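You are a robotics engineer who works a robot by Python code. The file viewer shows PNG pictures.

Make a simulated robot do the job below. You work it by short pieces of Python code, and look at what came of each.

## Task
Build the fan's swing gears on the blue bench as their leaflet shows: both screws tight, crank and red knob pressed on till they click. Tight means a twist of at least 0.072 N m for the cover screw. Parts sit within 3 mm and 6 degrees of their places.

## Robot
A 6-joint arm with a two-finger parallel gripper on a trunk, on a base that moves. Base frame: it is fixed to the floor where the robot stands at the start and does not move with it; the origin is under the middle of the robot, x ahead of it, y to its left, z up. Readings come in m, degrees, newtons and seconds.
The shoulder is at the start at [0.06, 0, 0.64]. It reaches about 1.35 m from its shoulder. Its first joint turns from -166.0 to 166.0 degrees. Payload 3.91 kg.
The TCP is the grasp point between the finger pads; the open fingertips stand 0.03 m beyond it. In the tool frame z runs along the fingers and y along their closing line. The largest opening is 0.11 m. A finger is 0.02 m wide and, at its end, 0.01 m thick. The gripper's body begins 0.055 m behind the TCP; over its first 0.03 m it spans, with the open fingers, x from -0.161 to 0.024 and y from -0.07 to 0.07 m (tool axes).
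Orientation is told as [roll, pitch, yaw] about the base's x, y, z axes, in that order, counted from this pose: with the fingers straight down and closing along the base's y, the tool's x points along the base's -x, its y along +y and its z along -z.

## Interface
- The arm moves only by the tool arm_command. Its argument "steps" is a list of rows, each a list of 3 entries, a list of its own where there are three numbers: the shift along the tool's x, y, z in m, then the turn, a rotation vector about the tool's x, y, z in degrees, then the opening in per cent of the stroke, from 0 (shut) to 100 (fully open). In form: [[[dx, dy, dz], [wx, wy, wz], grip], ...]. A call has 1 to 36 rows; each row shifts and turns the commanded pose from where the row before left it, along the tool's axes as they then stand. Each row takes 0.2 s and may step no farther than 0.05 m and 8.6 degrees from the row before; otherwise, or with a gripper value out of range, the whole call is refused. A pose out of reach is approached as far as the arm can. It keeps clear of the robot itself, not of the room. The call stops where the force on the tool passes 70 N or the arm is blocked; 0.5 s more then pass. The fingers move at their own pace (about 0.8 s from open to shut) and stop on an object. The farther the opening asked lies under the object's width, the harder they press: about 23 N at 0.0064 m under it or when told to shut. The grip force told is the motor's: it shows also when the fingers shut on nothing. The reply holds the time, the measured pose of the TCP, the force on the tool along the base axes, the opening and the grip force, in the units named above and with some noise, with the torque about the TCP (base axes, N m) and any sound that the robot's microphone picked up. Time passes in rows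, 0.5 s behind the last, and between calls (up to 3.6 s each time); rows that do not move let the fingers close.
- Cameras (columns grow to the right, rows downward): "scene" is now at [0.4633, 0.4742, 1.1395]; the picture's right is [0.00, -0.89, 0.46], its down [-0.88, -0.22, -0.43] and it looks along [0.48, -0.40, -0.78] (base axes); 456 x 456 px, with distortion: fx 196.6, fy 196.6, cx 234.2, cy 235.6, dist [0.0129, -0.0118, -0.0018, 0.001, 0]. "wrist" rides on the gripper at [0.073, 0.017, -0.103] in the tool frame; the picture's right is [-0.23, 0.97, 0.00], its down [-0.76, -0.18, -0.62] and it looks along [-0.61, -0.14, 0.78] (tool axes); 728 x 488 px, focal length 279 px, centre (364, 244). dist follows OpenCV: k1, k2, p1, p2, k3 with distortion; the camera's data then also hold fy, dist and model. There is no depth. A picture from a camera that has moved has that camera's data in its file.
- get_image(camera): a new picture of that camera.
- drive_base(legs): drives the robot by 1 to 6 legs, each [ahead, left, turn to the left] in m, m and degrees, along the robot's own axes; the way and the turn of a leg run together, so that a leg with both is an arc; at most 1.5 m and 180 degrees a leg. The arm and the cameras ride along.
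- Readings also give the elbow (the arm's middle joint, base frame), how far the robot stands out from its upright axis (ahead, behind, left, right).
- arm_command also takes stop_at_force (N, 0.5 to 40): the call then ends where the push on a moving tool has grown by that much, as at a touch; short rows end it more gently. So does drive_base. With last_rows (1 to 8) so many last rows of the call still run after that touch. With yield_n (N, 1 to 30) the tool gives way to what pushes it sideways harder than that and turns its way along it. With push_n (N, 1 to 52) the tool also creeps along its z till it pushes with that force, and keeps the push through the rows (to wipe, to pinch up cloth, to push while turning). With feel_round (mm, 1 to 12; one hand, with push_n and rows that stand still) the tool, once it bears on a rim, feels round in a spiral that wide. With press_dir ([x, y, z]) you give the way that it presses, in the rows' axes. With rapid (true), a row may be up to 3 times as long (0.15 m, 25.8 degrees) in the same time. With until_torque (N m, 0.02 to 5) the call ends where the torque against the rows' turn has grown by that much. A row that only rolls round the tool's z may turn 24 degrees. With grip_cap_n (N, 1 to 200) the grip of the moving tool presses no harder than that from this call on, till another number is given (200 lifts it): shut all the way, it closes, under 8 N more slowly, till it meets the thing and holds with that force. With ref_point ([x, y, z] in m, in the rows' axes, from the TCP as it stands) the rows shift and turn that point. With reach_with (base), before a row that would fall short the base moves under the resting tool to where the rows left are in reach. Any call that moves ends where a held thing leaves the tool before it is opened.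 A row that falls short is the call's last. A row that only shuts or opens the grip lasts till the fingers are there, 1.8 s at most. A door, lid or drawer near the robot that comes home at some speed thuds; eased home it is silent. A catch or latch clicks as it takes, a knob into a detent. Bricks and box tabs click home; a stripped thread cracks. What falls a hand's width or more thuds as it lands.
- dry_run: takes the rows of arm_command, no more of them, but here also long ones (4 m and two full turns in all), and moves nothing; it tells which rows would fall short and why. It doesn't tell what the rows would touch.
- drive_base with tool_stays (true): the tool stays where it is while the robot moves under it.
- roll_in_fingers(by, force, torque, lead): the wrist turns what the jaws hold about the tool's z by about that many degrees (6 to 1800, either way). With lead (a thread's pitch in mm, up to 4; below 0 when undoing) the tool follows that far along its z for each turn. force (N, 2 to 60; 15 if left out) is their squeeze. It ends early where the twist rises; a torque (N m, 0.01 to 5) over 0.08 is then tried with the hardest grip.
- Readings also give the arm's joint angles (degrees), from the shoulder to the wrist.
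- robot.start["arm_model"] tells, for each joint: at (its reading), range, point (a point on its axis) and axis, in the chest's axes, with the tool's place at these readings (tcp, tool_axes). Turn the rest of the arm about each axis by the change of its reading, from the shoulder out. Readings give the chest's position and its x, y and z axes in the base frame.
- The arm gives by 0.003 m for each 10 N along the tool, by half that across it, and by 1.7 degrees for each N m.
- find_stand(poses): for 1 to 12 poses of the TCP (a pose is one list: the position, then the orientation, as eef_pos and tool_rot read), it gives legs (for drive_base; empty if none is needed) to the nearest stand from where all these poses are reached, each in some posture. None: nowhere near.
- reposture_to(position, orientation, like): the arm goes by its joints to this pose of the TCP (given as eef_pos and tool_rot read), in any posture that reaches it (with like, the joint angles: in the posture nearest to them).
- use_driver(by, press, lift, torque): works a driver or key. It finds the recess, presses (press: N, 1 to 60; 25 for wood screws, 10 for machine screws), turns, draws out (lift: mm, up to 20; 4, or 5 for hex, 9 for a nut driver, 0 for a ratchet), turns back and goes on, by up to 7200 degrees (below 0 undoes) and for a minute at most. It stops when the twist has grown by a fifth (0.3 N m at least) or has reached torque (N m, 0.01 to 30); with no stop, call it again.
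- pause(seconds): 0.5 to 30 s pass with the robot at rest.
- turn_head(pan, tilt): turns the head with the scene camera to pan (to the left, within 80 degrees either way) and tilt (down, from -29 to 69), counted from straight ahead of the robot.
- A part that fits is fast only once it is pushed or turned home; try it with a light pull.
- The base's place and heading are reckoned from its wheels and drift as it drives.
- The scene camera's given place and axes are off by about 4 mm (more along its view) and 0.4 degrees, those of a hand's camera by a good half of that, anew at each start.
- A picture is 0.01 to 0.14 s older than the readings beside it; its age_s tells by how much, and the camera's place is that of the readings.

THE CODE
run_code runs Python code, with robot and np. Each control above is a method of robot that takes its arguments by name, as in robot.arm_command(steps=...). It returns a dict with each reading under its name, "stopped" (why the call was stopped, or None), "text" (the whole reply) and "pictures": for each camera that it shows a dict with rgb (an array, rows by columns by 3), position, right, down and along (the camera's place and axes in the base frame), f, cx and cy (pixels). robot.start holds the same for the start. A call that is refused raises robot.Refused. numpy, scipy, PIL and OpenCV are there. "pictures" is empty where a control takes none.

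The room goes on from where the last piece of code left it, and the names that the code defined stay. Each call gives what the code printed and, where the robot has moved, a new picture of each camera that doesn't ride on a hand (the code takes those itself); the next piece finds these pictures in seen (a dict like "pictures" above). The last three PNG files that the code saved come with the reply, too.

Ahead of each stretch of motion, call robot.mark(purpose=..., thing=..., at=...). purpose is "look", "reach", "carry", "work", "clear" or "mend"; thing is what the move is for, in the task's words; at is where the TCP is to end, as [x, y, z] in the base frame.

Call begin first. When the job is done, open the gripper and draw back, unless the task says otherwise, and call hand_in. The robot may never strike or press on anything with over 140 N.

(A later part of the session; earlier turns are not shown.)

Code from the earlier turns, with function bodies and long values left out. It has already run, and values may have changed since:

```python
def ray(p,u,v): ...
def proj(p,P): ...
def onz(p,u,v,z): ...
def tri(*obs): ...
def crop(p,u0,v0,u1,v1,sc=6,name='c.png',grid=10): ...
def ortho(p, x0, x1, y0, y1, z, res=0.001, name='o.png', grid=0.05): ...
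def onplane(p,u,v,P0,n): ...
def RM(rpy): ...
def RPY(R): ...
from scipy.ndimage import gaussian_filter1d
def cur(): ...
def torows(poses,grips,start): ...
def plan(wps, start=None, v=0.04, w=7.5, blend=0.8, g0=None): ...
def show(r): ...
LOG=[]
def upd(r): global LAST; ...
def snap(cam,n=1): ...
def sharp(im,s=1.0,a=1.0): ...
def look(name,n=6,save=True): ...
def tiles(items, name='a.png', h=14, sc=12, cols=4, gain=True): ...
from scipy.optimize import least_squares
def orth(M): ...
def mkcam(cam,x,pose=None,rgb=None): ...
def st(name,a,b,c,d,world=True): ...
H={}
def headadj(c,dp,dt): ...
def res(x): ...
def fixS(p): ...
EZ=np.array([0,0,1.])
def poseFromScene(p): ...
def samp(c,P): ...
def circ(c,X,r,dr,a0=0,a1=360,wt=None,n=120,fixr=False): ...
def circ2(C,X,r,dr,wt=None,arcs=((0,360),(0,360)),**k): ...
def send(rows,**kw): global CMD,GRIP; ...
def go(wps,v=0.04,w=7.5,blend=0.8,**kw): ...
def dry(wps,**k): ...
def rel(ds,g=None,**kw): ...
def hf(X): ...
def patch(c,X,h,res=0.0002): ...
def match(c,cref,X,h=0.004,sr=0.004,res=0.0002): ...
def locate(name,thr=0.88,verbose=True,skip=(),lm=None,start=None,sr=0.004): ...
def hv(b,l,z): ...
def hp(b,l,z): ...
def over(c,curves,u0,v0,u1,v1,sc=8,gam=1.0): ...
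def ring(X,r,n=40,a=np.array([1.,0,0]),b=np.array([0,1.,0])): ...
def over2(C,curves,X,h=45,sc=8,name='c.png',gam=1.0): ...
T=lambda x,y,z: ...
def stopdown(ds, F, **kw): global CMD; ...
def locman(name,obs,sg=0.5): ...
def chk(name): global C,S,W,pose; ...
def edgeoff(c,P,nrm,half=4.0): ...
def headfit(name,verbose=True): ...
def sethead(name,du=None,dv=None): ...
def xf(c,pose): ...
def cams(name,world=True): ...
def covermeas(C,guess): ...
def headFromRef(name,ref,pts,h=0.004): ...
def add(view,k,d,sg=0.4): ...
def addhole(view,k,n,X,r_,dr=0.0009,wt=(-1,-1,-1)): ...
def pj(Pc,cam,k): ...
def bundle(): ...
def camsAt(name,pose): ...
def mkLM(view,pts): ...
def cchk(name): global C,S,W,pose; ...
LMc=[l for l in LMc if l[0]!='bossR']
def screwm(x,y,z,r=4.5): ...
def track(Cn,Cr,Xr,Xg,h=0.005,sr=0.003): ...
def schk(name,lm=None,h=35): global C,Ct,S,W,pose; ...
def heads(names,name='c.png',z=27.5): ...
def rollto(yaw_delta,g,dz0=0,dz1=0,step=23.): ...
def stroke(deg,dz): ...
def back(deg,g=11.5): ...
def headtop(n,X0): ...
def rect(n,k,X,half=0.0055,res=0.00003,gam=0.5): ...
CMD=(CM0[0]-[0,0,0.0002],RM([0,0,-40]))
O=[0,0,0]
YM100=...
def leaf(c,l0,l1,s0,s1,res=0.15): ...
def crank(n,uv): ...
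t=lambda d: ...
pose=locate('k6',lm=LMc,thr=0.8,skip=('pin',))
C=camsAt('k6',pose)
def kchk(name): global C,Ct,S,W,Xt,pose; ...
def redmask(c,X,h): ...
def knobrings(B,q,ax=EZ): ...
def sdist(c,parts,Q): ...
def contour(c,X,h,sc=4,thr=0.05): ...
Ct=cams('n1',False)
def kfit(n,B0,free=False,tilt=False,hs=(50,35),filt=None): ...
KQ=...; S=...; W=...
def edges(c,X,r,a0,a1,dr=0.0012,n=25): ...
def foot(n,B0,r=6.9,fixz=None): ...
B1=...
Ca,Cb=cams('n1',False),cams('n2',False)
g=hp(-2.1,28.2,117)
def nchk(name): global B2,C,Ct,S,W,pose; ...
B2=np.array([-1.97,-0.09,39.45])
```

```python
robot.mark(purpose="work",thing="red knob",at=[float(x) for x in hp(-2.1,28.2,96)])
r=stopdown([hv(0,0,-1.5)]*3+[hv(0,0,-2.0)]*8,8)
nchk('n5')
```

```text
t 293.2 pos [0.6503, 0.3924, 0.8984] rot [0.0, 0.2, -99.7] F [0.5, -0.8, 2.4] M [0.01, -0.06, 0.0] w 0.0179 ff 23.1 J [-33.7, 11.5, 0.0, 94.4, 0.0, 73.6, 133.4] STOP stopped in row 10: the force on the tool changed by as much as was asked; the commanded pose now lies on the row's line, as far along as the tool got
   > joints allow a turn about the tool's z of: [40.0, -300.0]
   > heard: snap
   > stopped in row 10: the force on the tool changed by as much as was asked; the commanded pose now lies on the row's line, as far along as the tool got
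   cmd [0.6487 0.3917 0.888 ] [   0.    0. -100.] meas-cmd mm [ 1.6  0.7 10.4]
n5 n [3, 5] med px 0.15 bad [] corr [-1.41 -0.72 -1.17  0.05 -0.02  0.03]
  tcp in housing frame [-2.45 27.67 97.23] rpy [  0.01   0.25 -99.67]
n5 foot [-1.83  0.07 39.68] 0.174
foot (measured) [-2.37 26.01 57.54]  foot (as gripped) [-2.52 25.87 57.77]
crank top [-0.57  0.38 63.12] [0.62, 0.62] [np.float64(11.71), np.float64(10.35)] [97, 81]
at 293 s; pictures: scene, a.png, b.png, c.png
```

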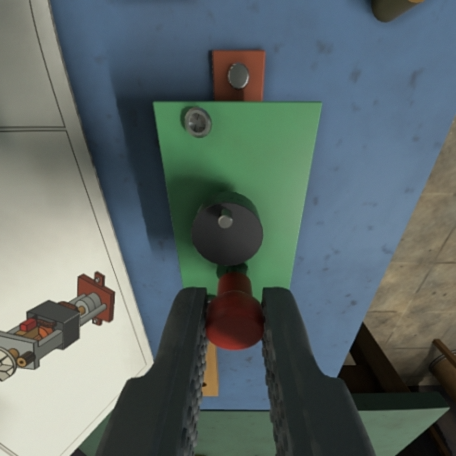

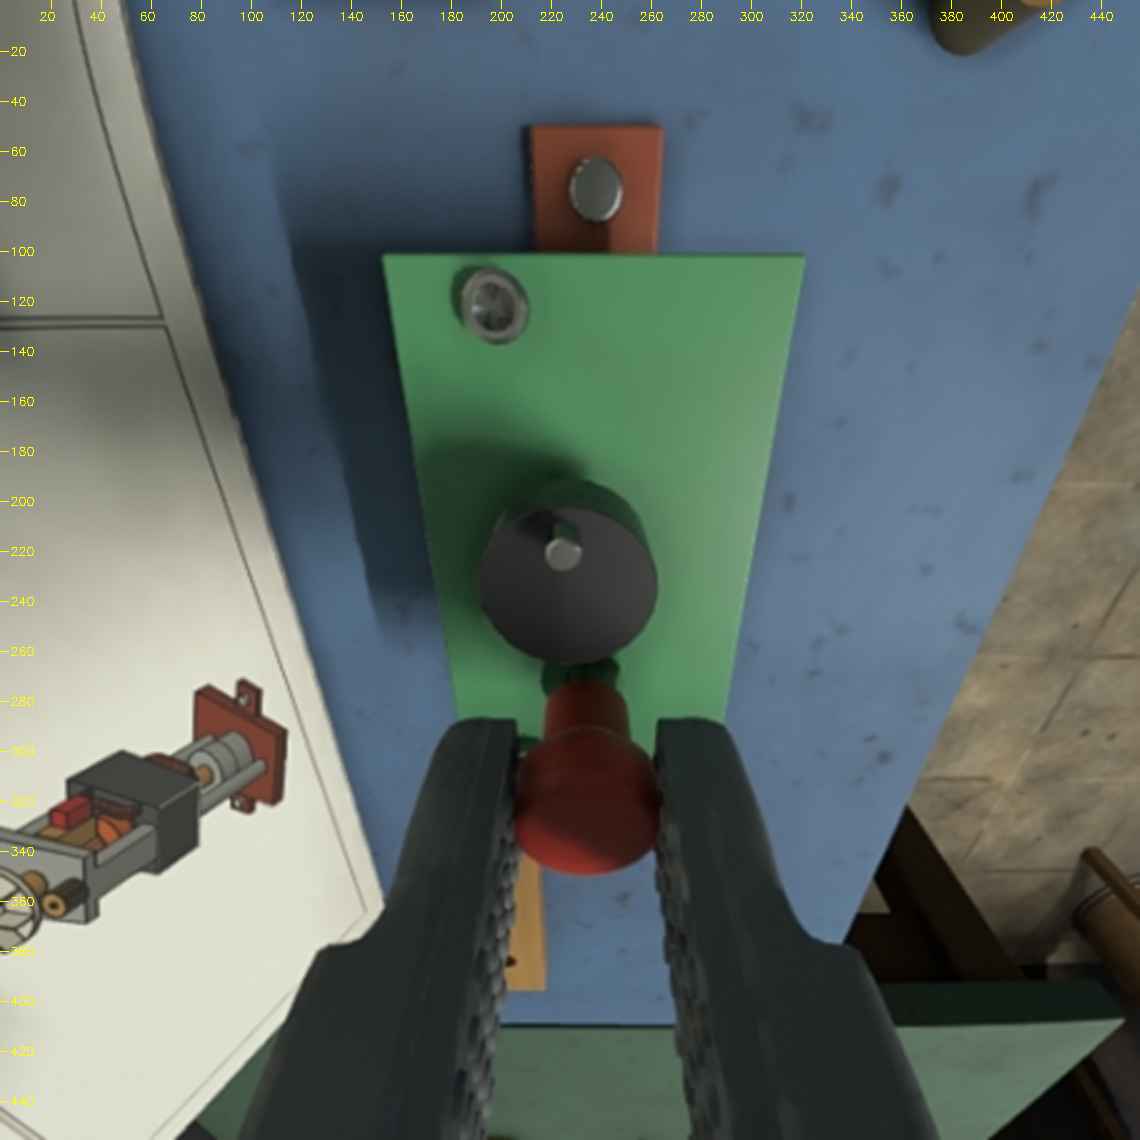

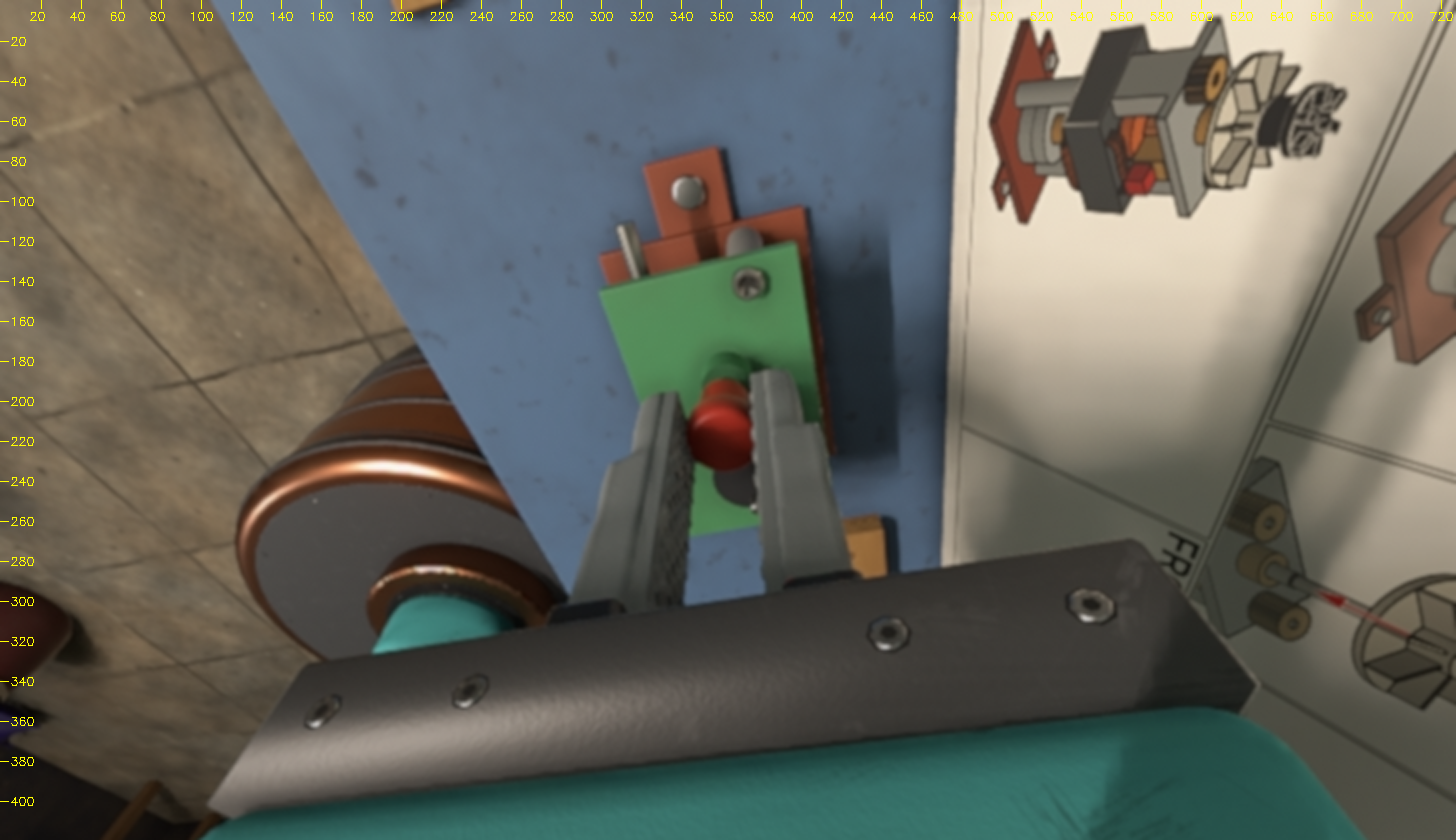

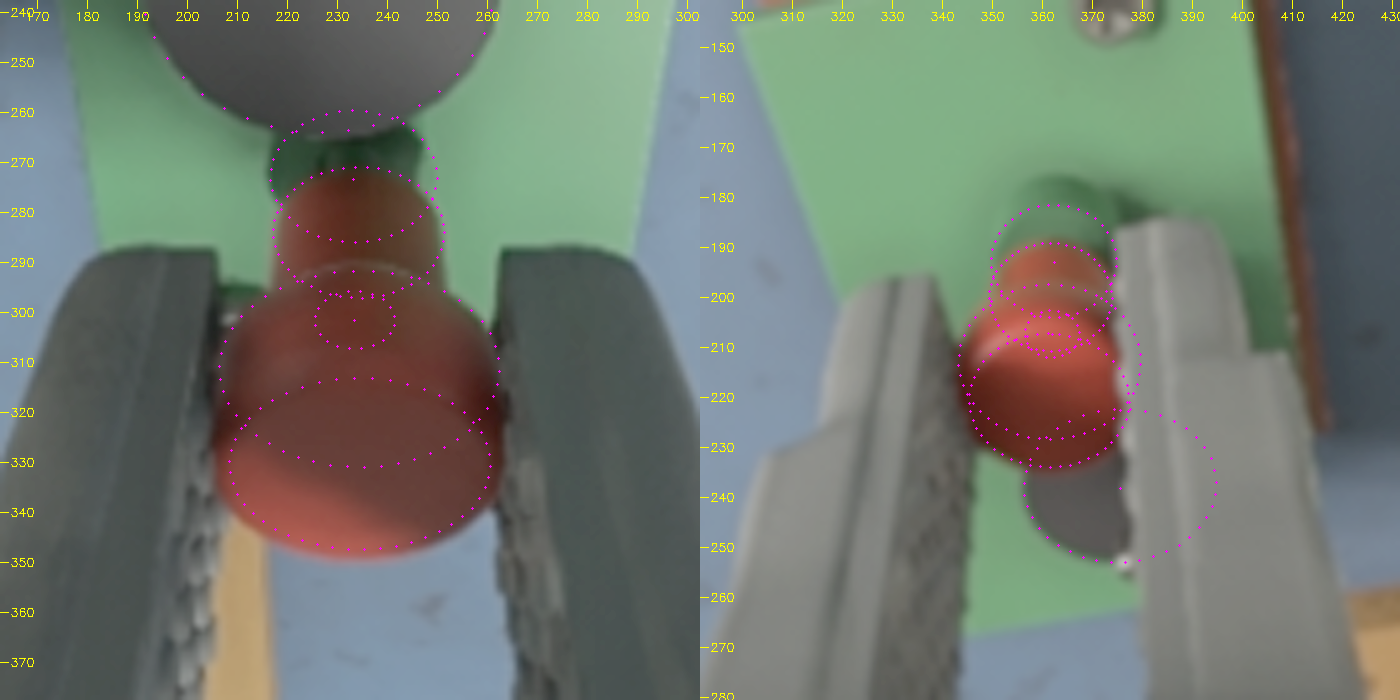

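```python
print(CMD[0]);zc=CMD[0][2]
r=rel([[0,0,2],[0,0,1.6],[0,0,0],[0,0,0]])
nchk('n6')
```

```text
[0.6487 0.3917 0.8982]
t 294.0 pos [0.6485, 0.3927, 0.9002] rot [-0.1, 0.2, -99.7] F [0.3, -0.4, -2.1] M [0.03, 0.01, -0.01] w 0.0179 ff 23.1 J [-33.7, 11.5, 0.0, 94.2, 0.1, 74.0, 133.3] STOP None
   > mean force: [1.46, -0.48, -1.74]
   > joints allow a turn about the tool's z of: [40.0, -300.0]
   cmd [0.6487 0.3917 0.9018] [   0.    0. -100.] meas-cmd mm [-0.2  1.  -1.6]
n6 n [3, 5] med px 0.21 bad [] corr [ 0.39 -1.04 -0.14  0.02 -0.05  0.07]
  tcp in housing frame [ -2.44  27.65 100.06] rpy [ -0.06   0.22 -99.63]
n6 foot [-1.8   0.05 39.59] 0.225
foot (measured) [-2.42 26.01 60.46]  foot (as gripped) [-2.56 25.83 60.6 ]
crank top [-0.56  0.5  62.9 ] [0.58, 0.58] [np.float64(11.71), np.float64(10.49)] [94, 80]
at 294 s; pictures: scene, a.png, b.png, c.png
```

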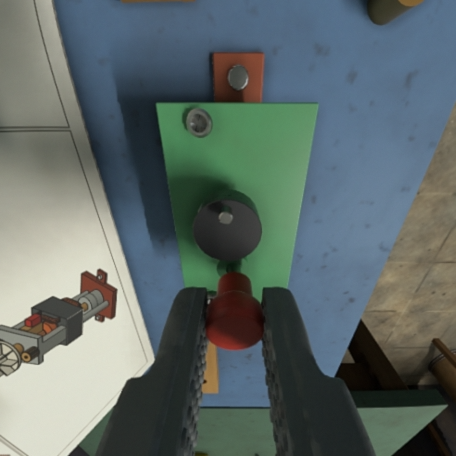

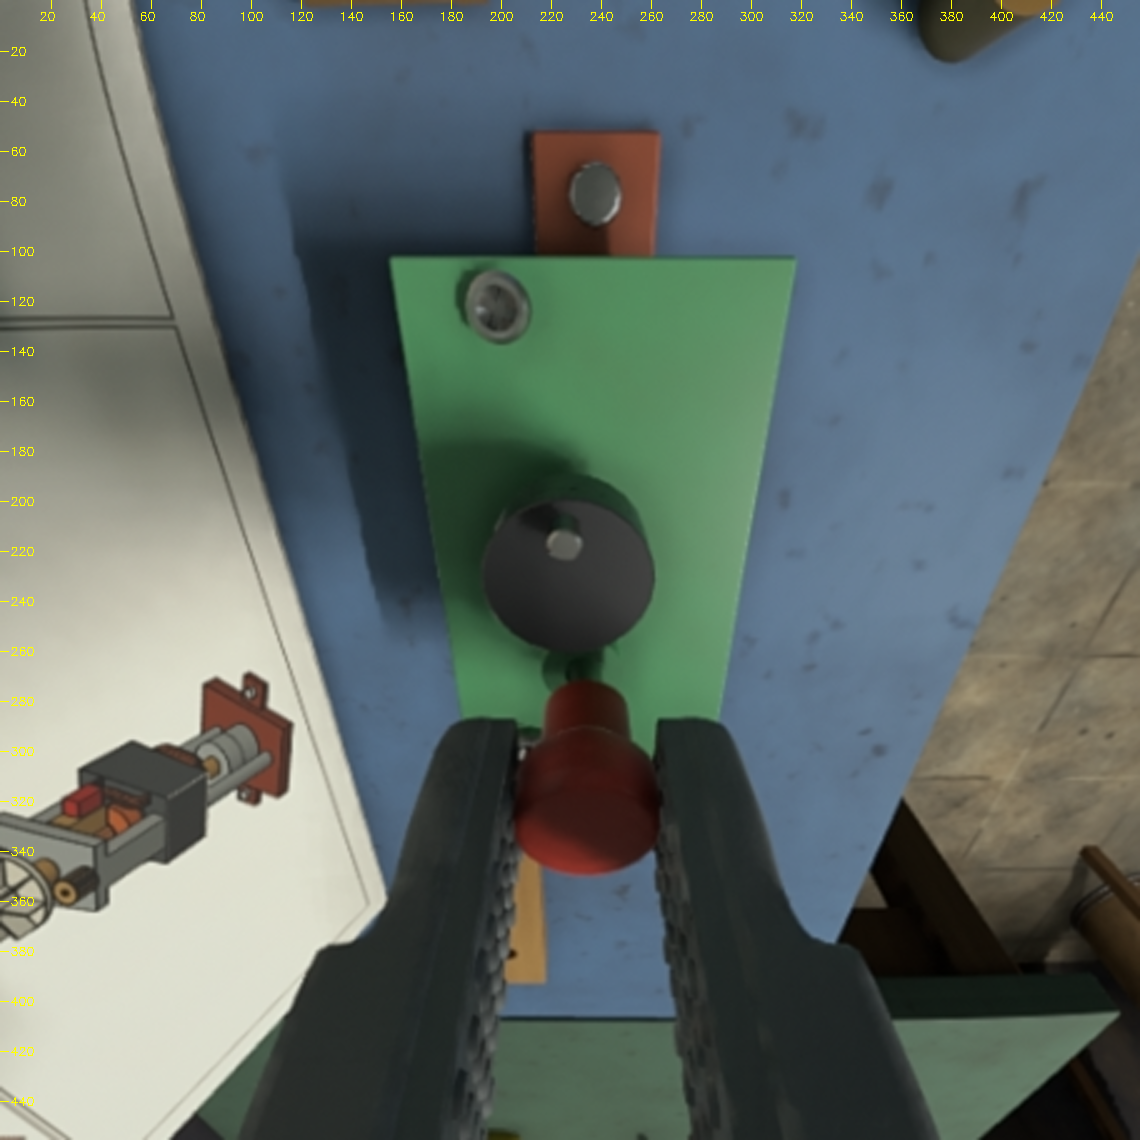

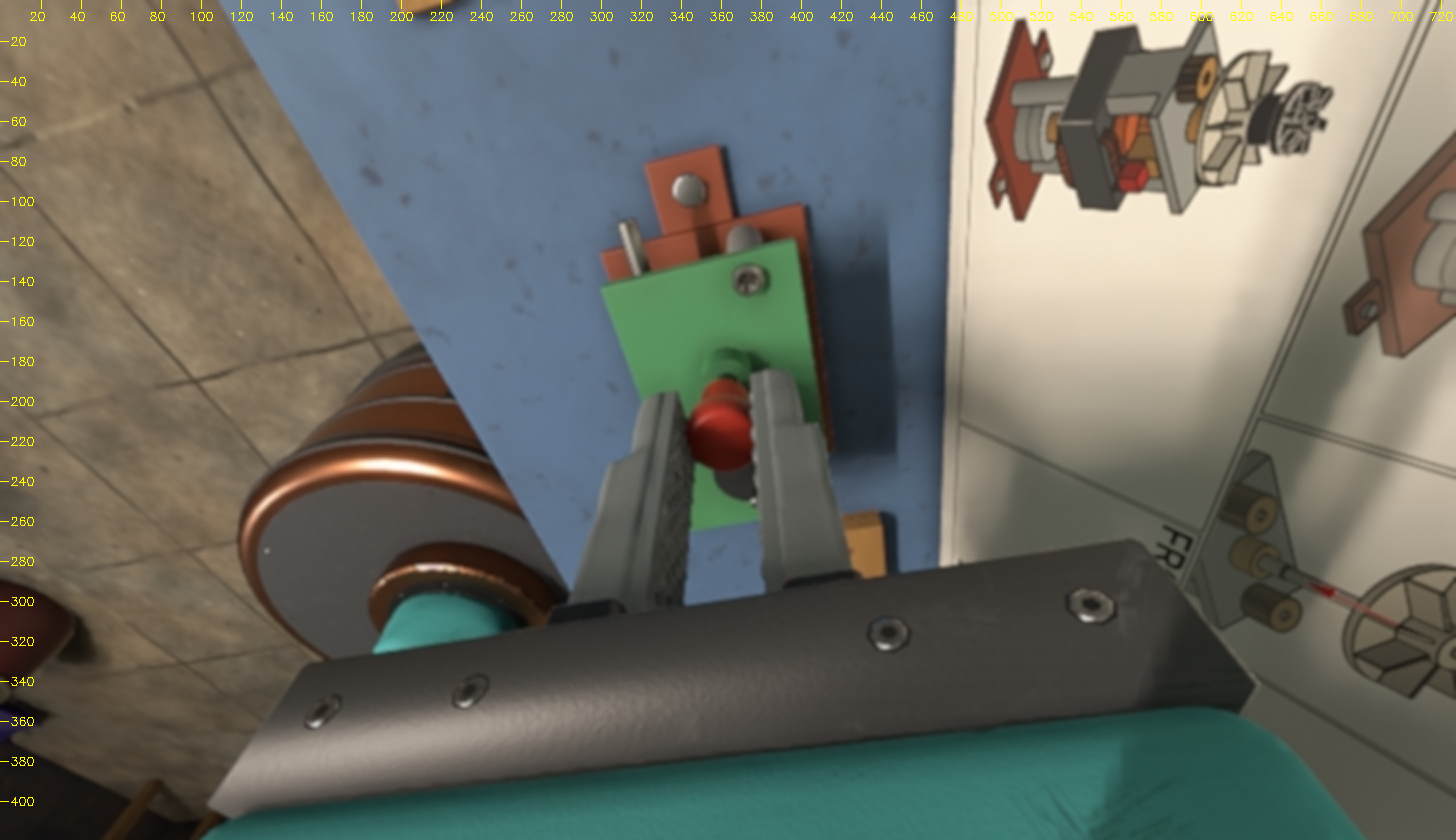

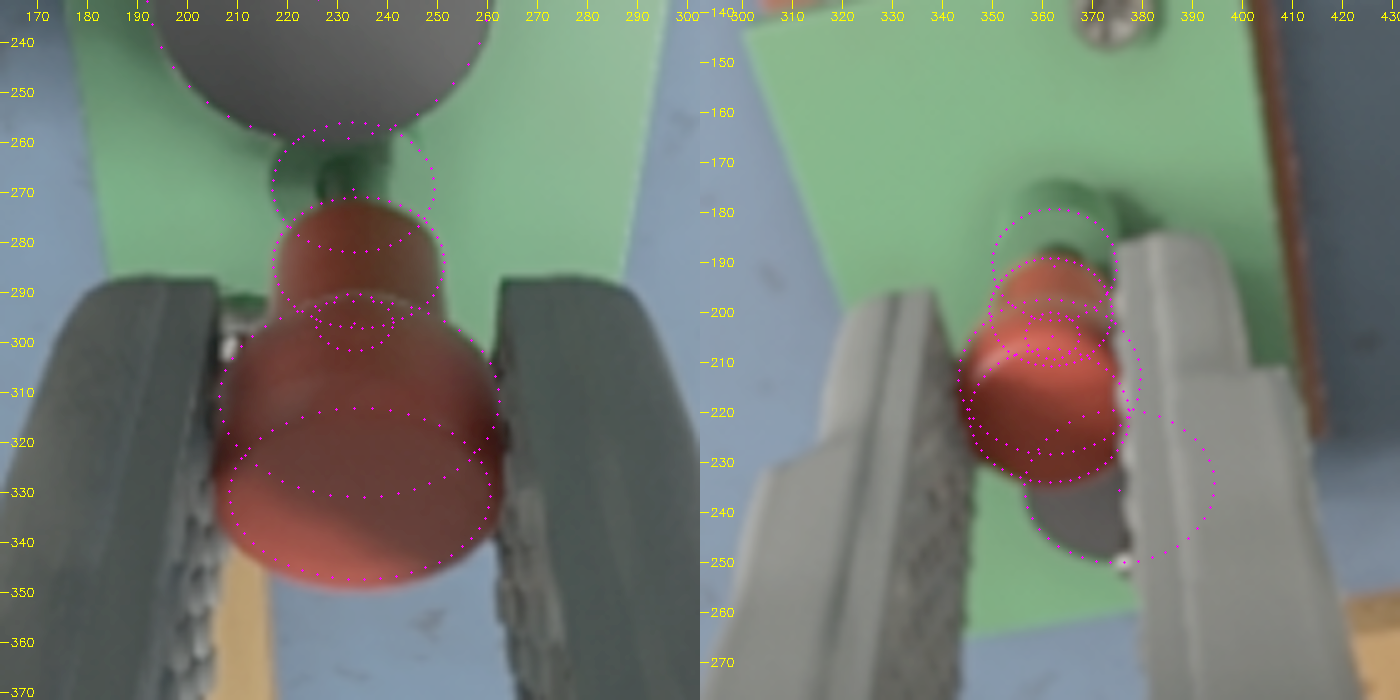

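```python
r=rel([[0,0,1.1],[0,0,0],[0,0,0]])
S,W=look('n7',save=False);pose=locate('n7',lm=LMc,thr=0.8,skip=('pin',))
```

```text
t 294.7 pos [0.6485, 0.3927, 0.9002] rot [-0.1, 0.2, -99.7] F [2.2, -1.2, -4.1] M [-0.02, -0.03, 0.0] w 0.0179 ff 22.7 J [-33.7, 11.4, 0.0, 94.2, 0.1, 74.0, 133.3] STOP None
   > mean force: [1.28, 0.09, -3.53]
   > joints allow a turn about the tool's z of: [40.0, -300.0]
   cmd [0.6487 0.3917 0.9029] [   0.    0. -100.] meas-cmd mm [-0.2  1.  -2.7]
n7 n [3, 5] med px 0.21 bad [] corr [ 0.32 -1.1  -0.01  0.05 -0.1   0.05]
  tcp in housing frame [ -2.5   27.58 100.19] rpy [ -0.01   0.27 -99.65]
at 295 s; pictures: scene
```

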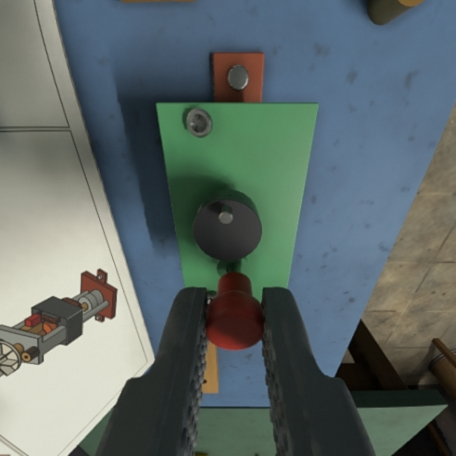

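```python
r=rel([[0,0,-4],[0,0,-3.4]])
S,W=look('n8',save=False);pose=locate('n8',lm=LMc,thr=0.8,skip=('pin',))
if hf(pose[0])[2]<97.8:
    e_=hp(-45,28,175)
    robot.mark(purpose="clear",thing="red knob",at=[float(x) for x in e_])
    rows=[[O,O,32]]+plan([(hp(-2.5,28,128),YM100,40),(e_,YM100,70)],CMD,v=0.022,blend=0.6,g0=32)[0]
    r=send(rows)
    S,W=look('f1',n=10);pose=locate('f1',lm=LMc,thr=0.75,skip=('pin',));C=camsAt('f1',pose)
    cv_=sum(knobrings(hp(-2.2,26.2,57.5),KQ),[])[::2]+[ring(hp(0.2,0.1,62.2),0.0119),ring(hp(0.2,-7.9,67.8),0.002,12),ring(hp(10.1,-32.5,44.7),0.0028,14),ring(hp(10.1,52.6,44.7),0.0028,14),np.array([H[k] for k in('cRB','cRF','cLF','cLB','bush')])]
    over2(C,cv_,hp(0,10,50),h=75,sc=5,gam=0.7)
```

```text
t 295.4 pos [0.6484, 0.3923, 0.8968] rot [0.4, 0.3, -99.8] F [4.3, -0.4, 4.2] M [-0.05, -0.2, 0.0] w 0.0179 ff 22.8 J [-33.7, 11.4, 0.0, 94.6, -0.1, 73.3, 133.5] STOP None
   > joints allow a turn about the tool's z of: [40.0, -300.0]
   cmd [0.6487 0.3917 0.8955] [   0.    0. -100.] meas-cmd mm [-0.3  0.6  1.3]
n8 n [3, 5] med px 0.17 bad [] corr [-0.02 -0.63  0.59  0.03  0.01  0.13]
  tcp in housing frame [-2.94 27.57 97.39] rpy [  0.39   0.33 -99.68]
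t 298.3 pos [0.6068, 0.3998, 0.9734] rot [-0.2, -0.1, -99.7] F [0.9, -0.1, 0.0] M [-0.05, -0.03, 0.03] w 0.0772 ff 0.1 J [-36.2, 7.6, 0.0, 91.3, 0.1, 81.0, 135.9] STOP None
   > joints allow a turn about the tool's z of: [30.0, -300.0]
   cmd [0.607  0.3994 0.975 ] [   0.    0. -100.] meas-cmd mm [-0.2  0.4 -1.6]
f1 n [5, 6] med px 0.19 bad [] corr [-0.75 -1.27  0.73  0.12  0.01 -0.01]
  tcp in housing frame [-45.83  26.97 174.13] rpy [ -0.23   0.01 -99.71]
at 298 s; pictures: scene, a.png, b.png, c.png
```

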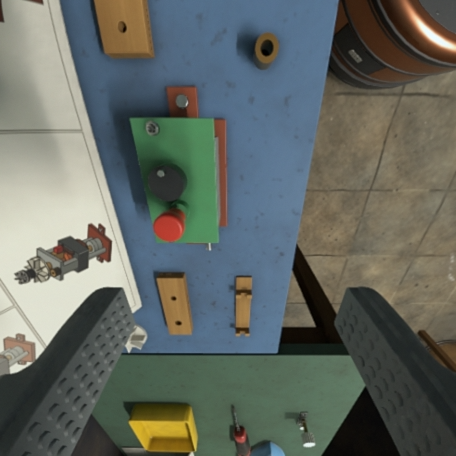

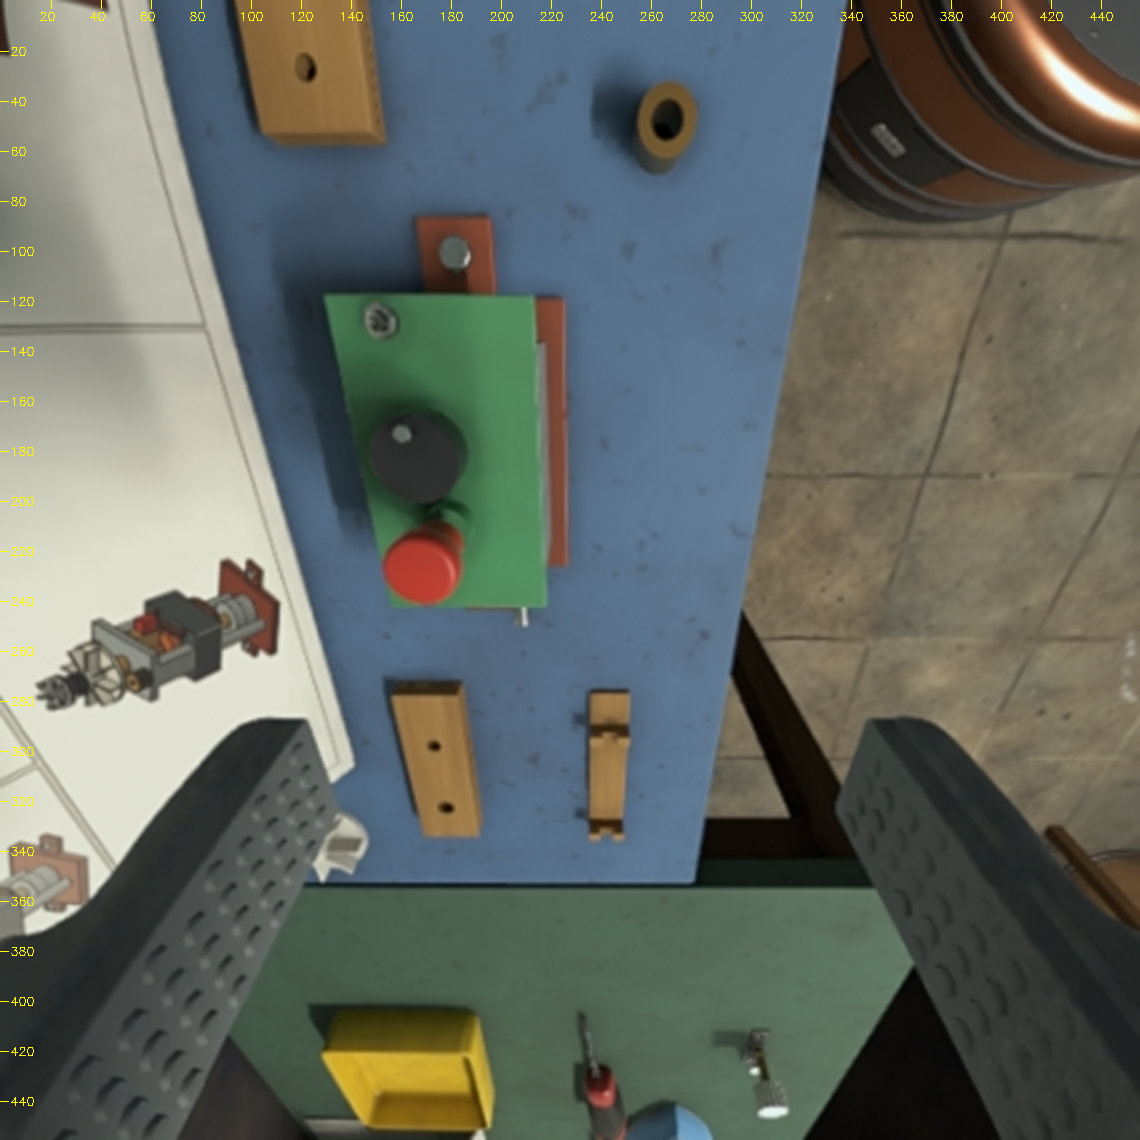

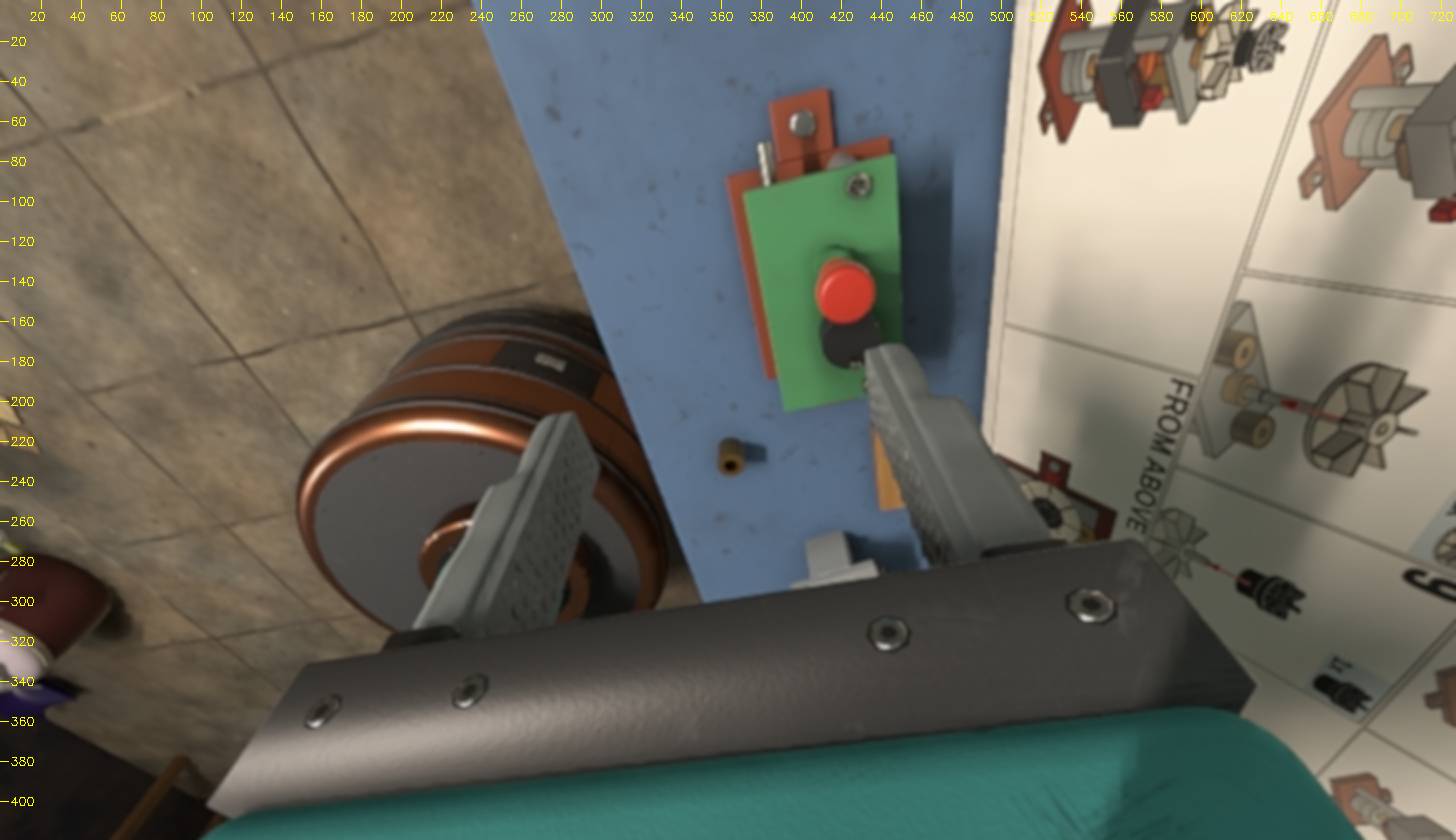

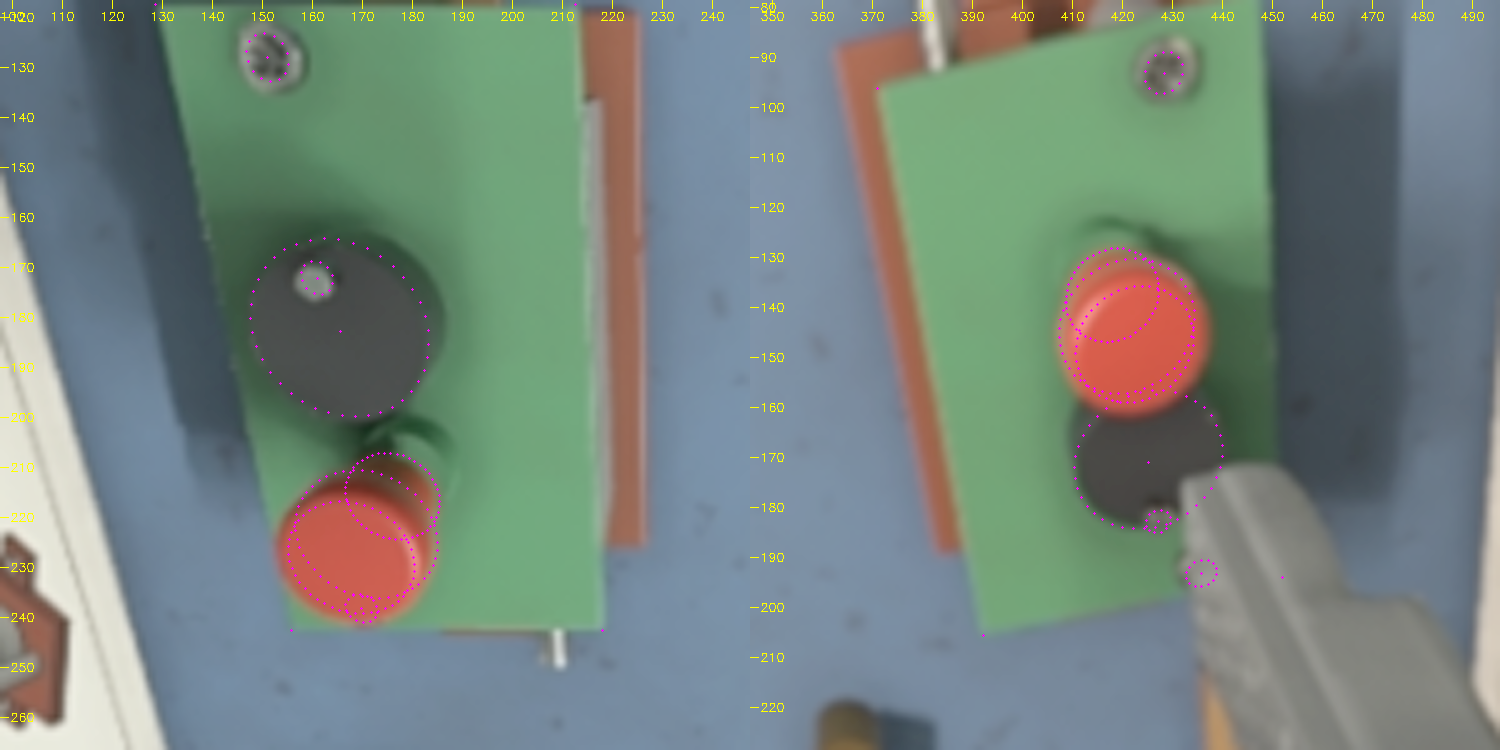

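```python
X,e=tri((C[0],208.5,249.5),(C[1],381.3,70.5));print('worm end',hf(X).round(1),e)
X,e=tri((C[0],160.2,173.0),(C[1],426.8,182.0));print('crank pin',hf(X).round(1),e)
X,e,rr,q=circ2(C,hp(0.2,0.1,62.2),0.0118,0.001,arcs=((0,360),(170,290)),fixr=True);print('crank',hf(X).round(1),e)
X,e=tri((C[0],266,47.3),(C[1],364.5,231.5));print('bush',hf(X).round(1),'was',hf(H['bush']).round(1))
print([(l['time_s'],x) for l in LOG for x in l['text'].split('\n') if 'heard' in x])
print('largest force read',max(np.linalg.norm(l['force']) for l in LOG if 'force' in l))
```

```text
worm end [-21.2  72.8  31.1] [0.18, 0.18]
crank pin [ 0.4 -7.3 67.8] [0.39, 0.39]
crank [ 0.2  0.8 62.8] [0.1, 0.1]
bush [-68.7 -82.4  14.3] was [-68.3 -81.4  17.5]
[(277.9, 'heard: snap'), (293.2, 'heard: snap')]
largest force read 44.242400477370126
at 298 s; pictures: none, as the robot has not moved
```

Request:
hand_in()

```text
Handed in.
```

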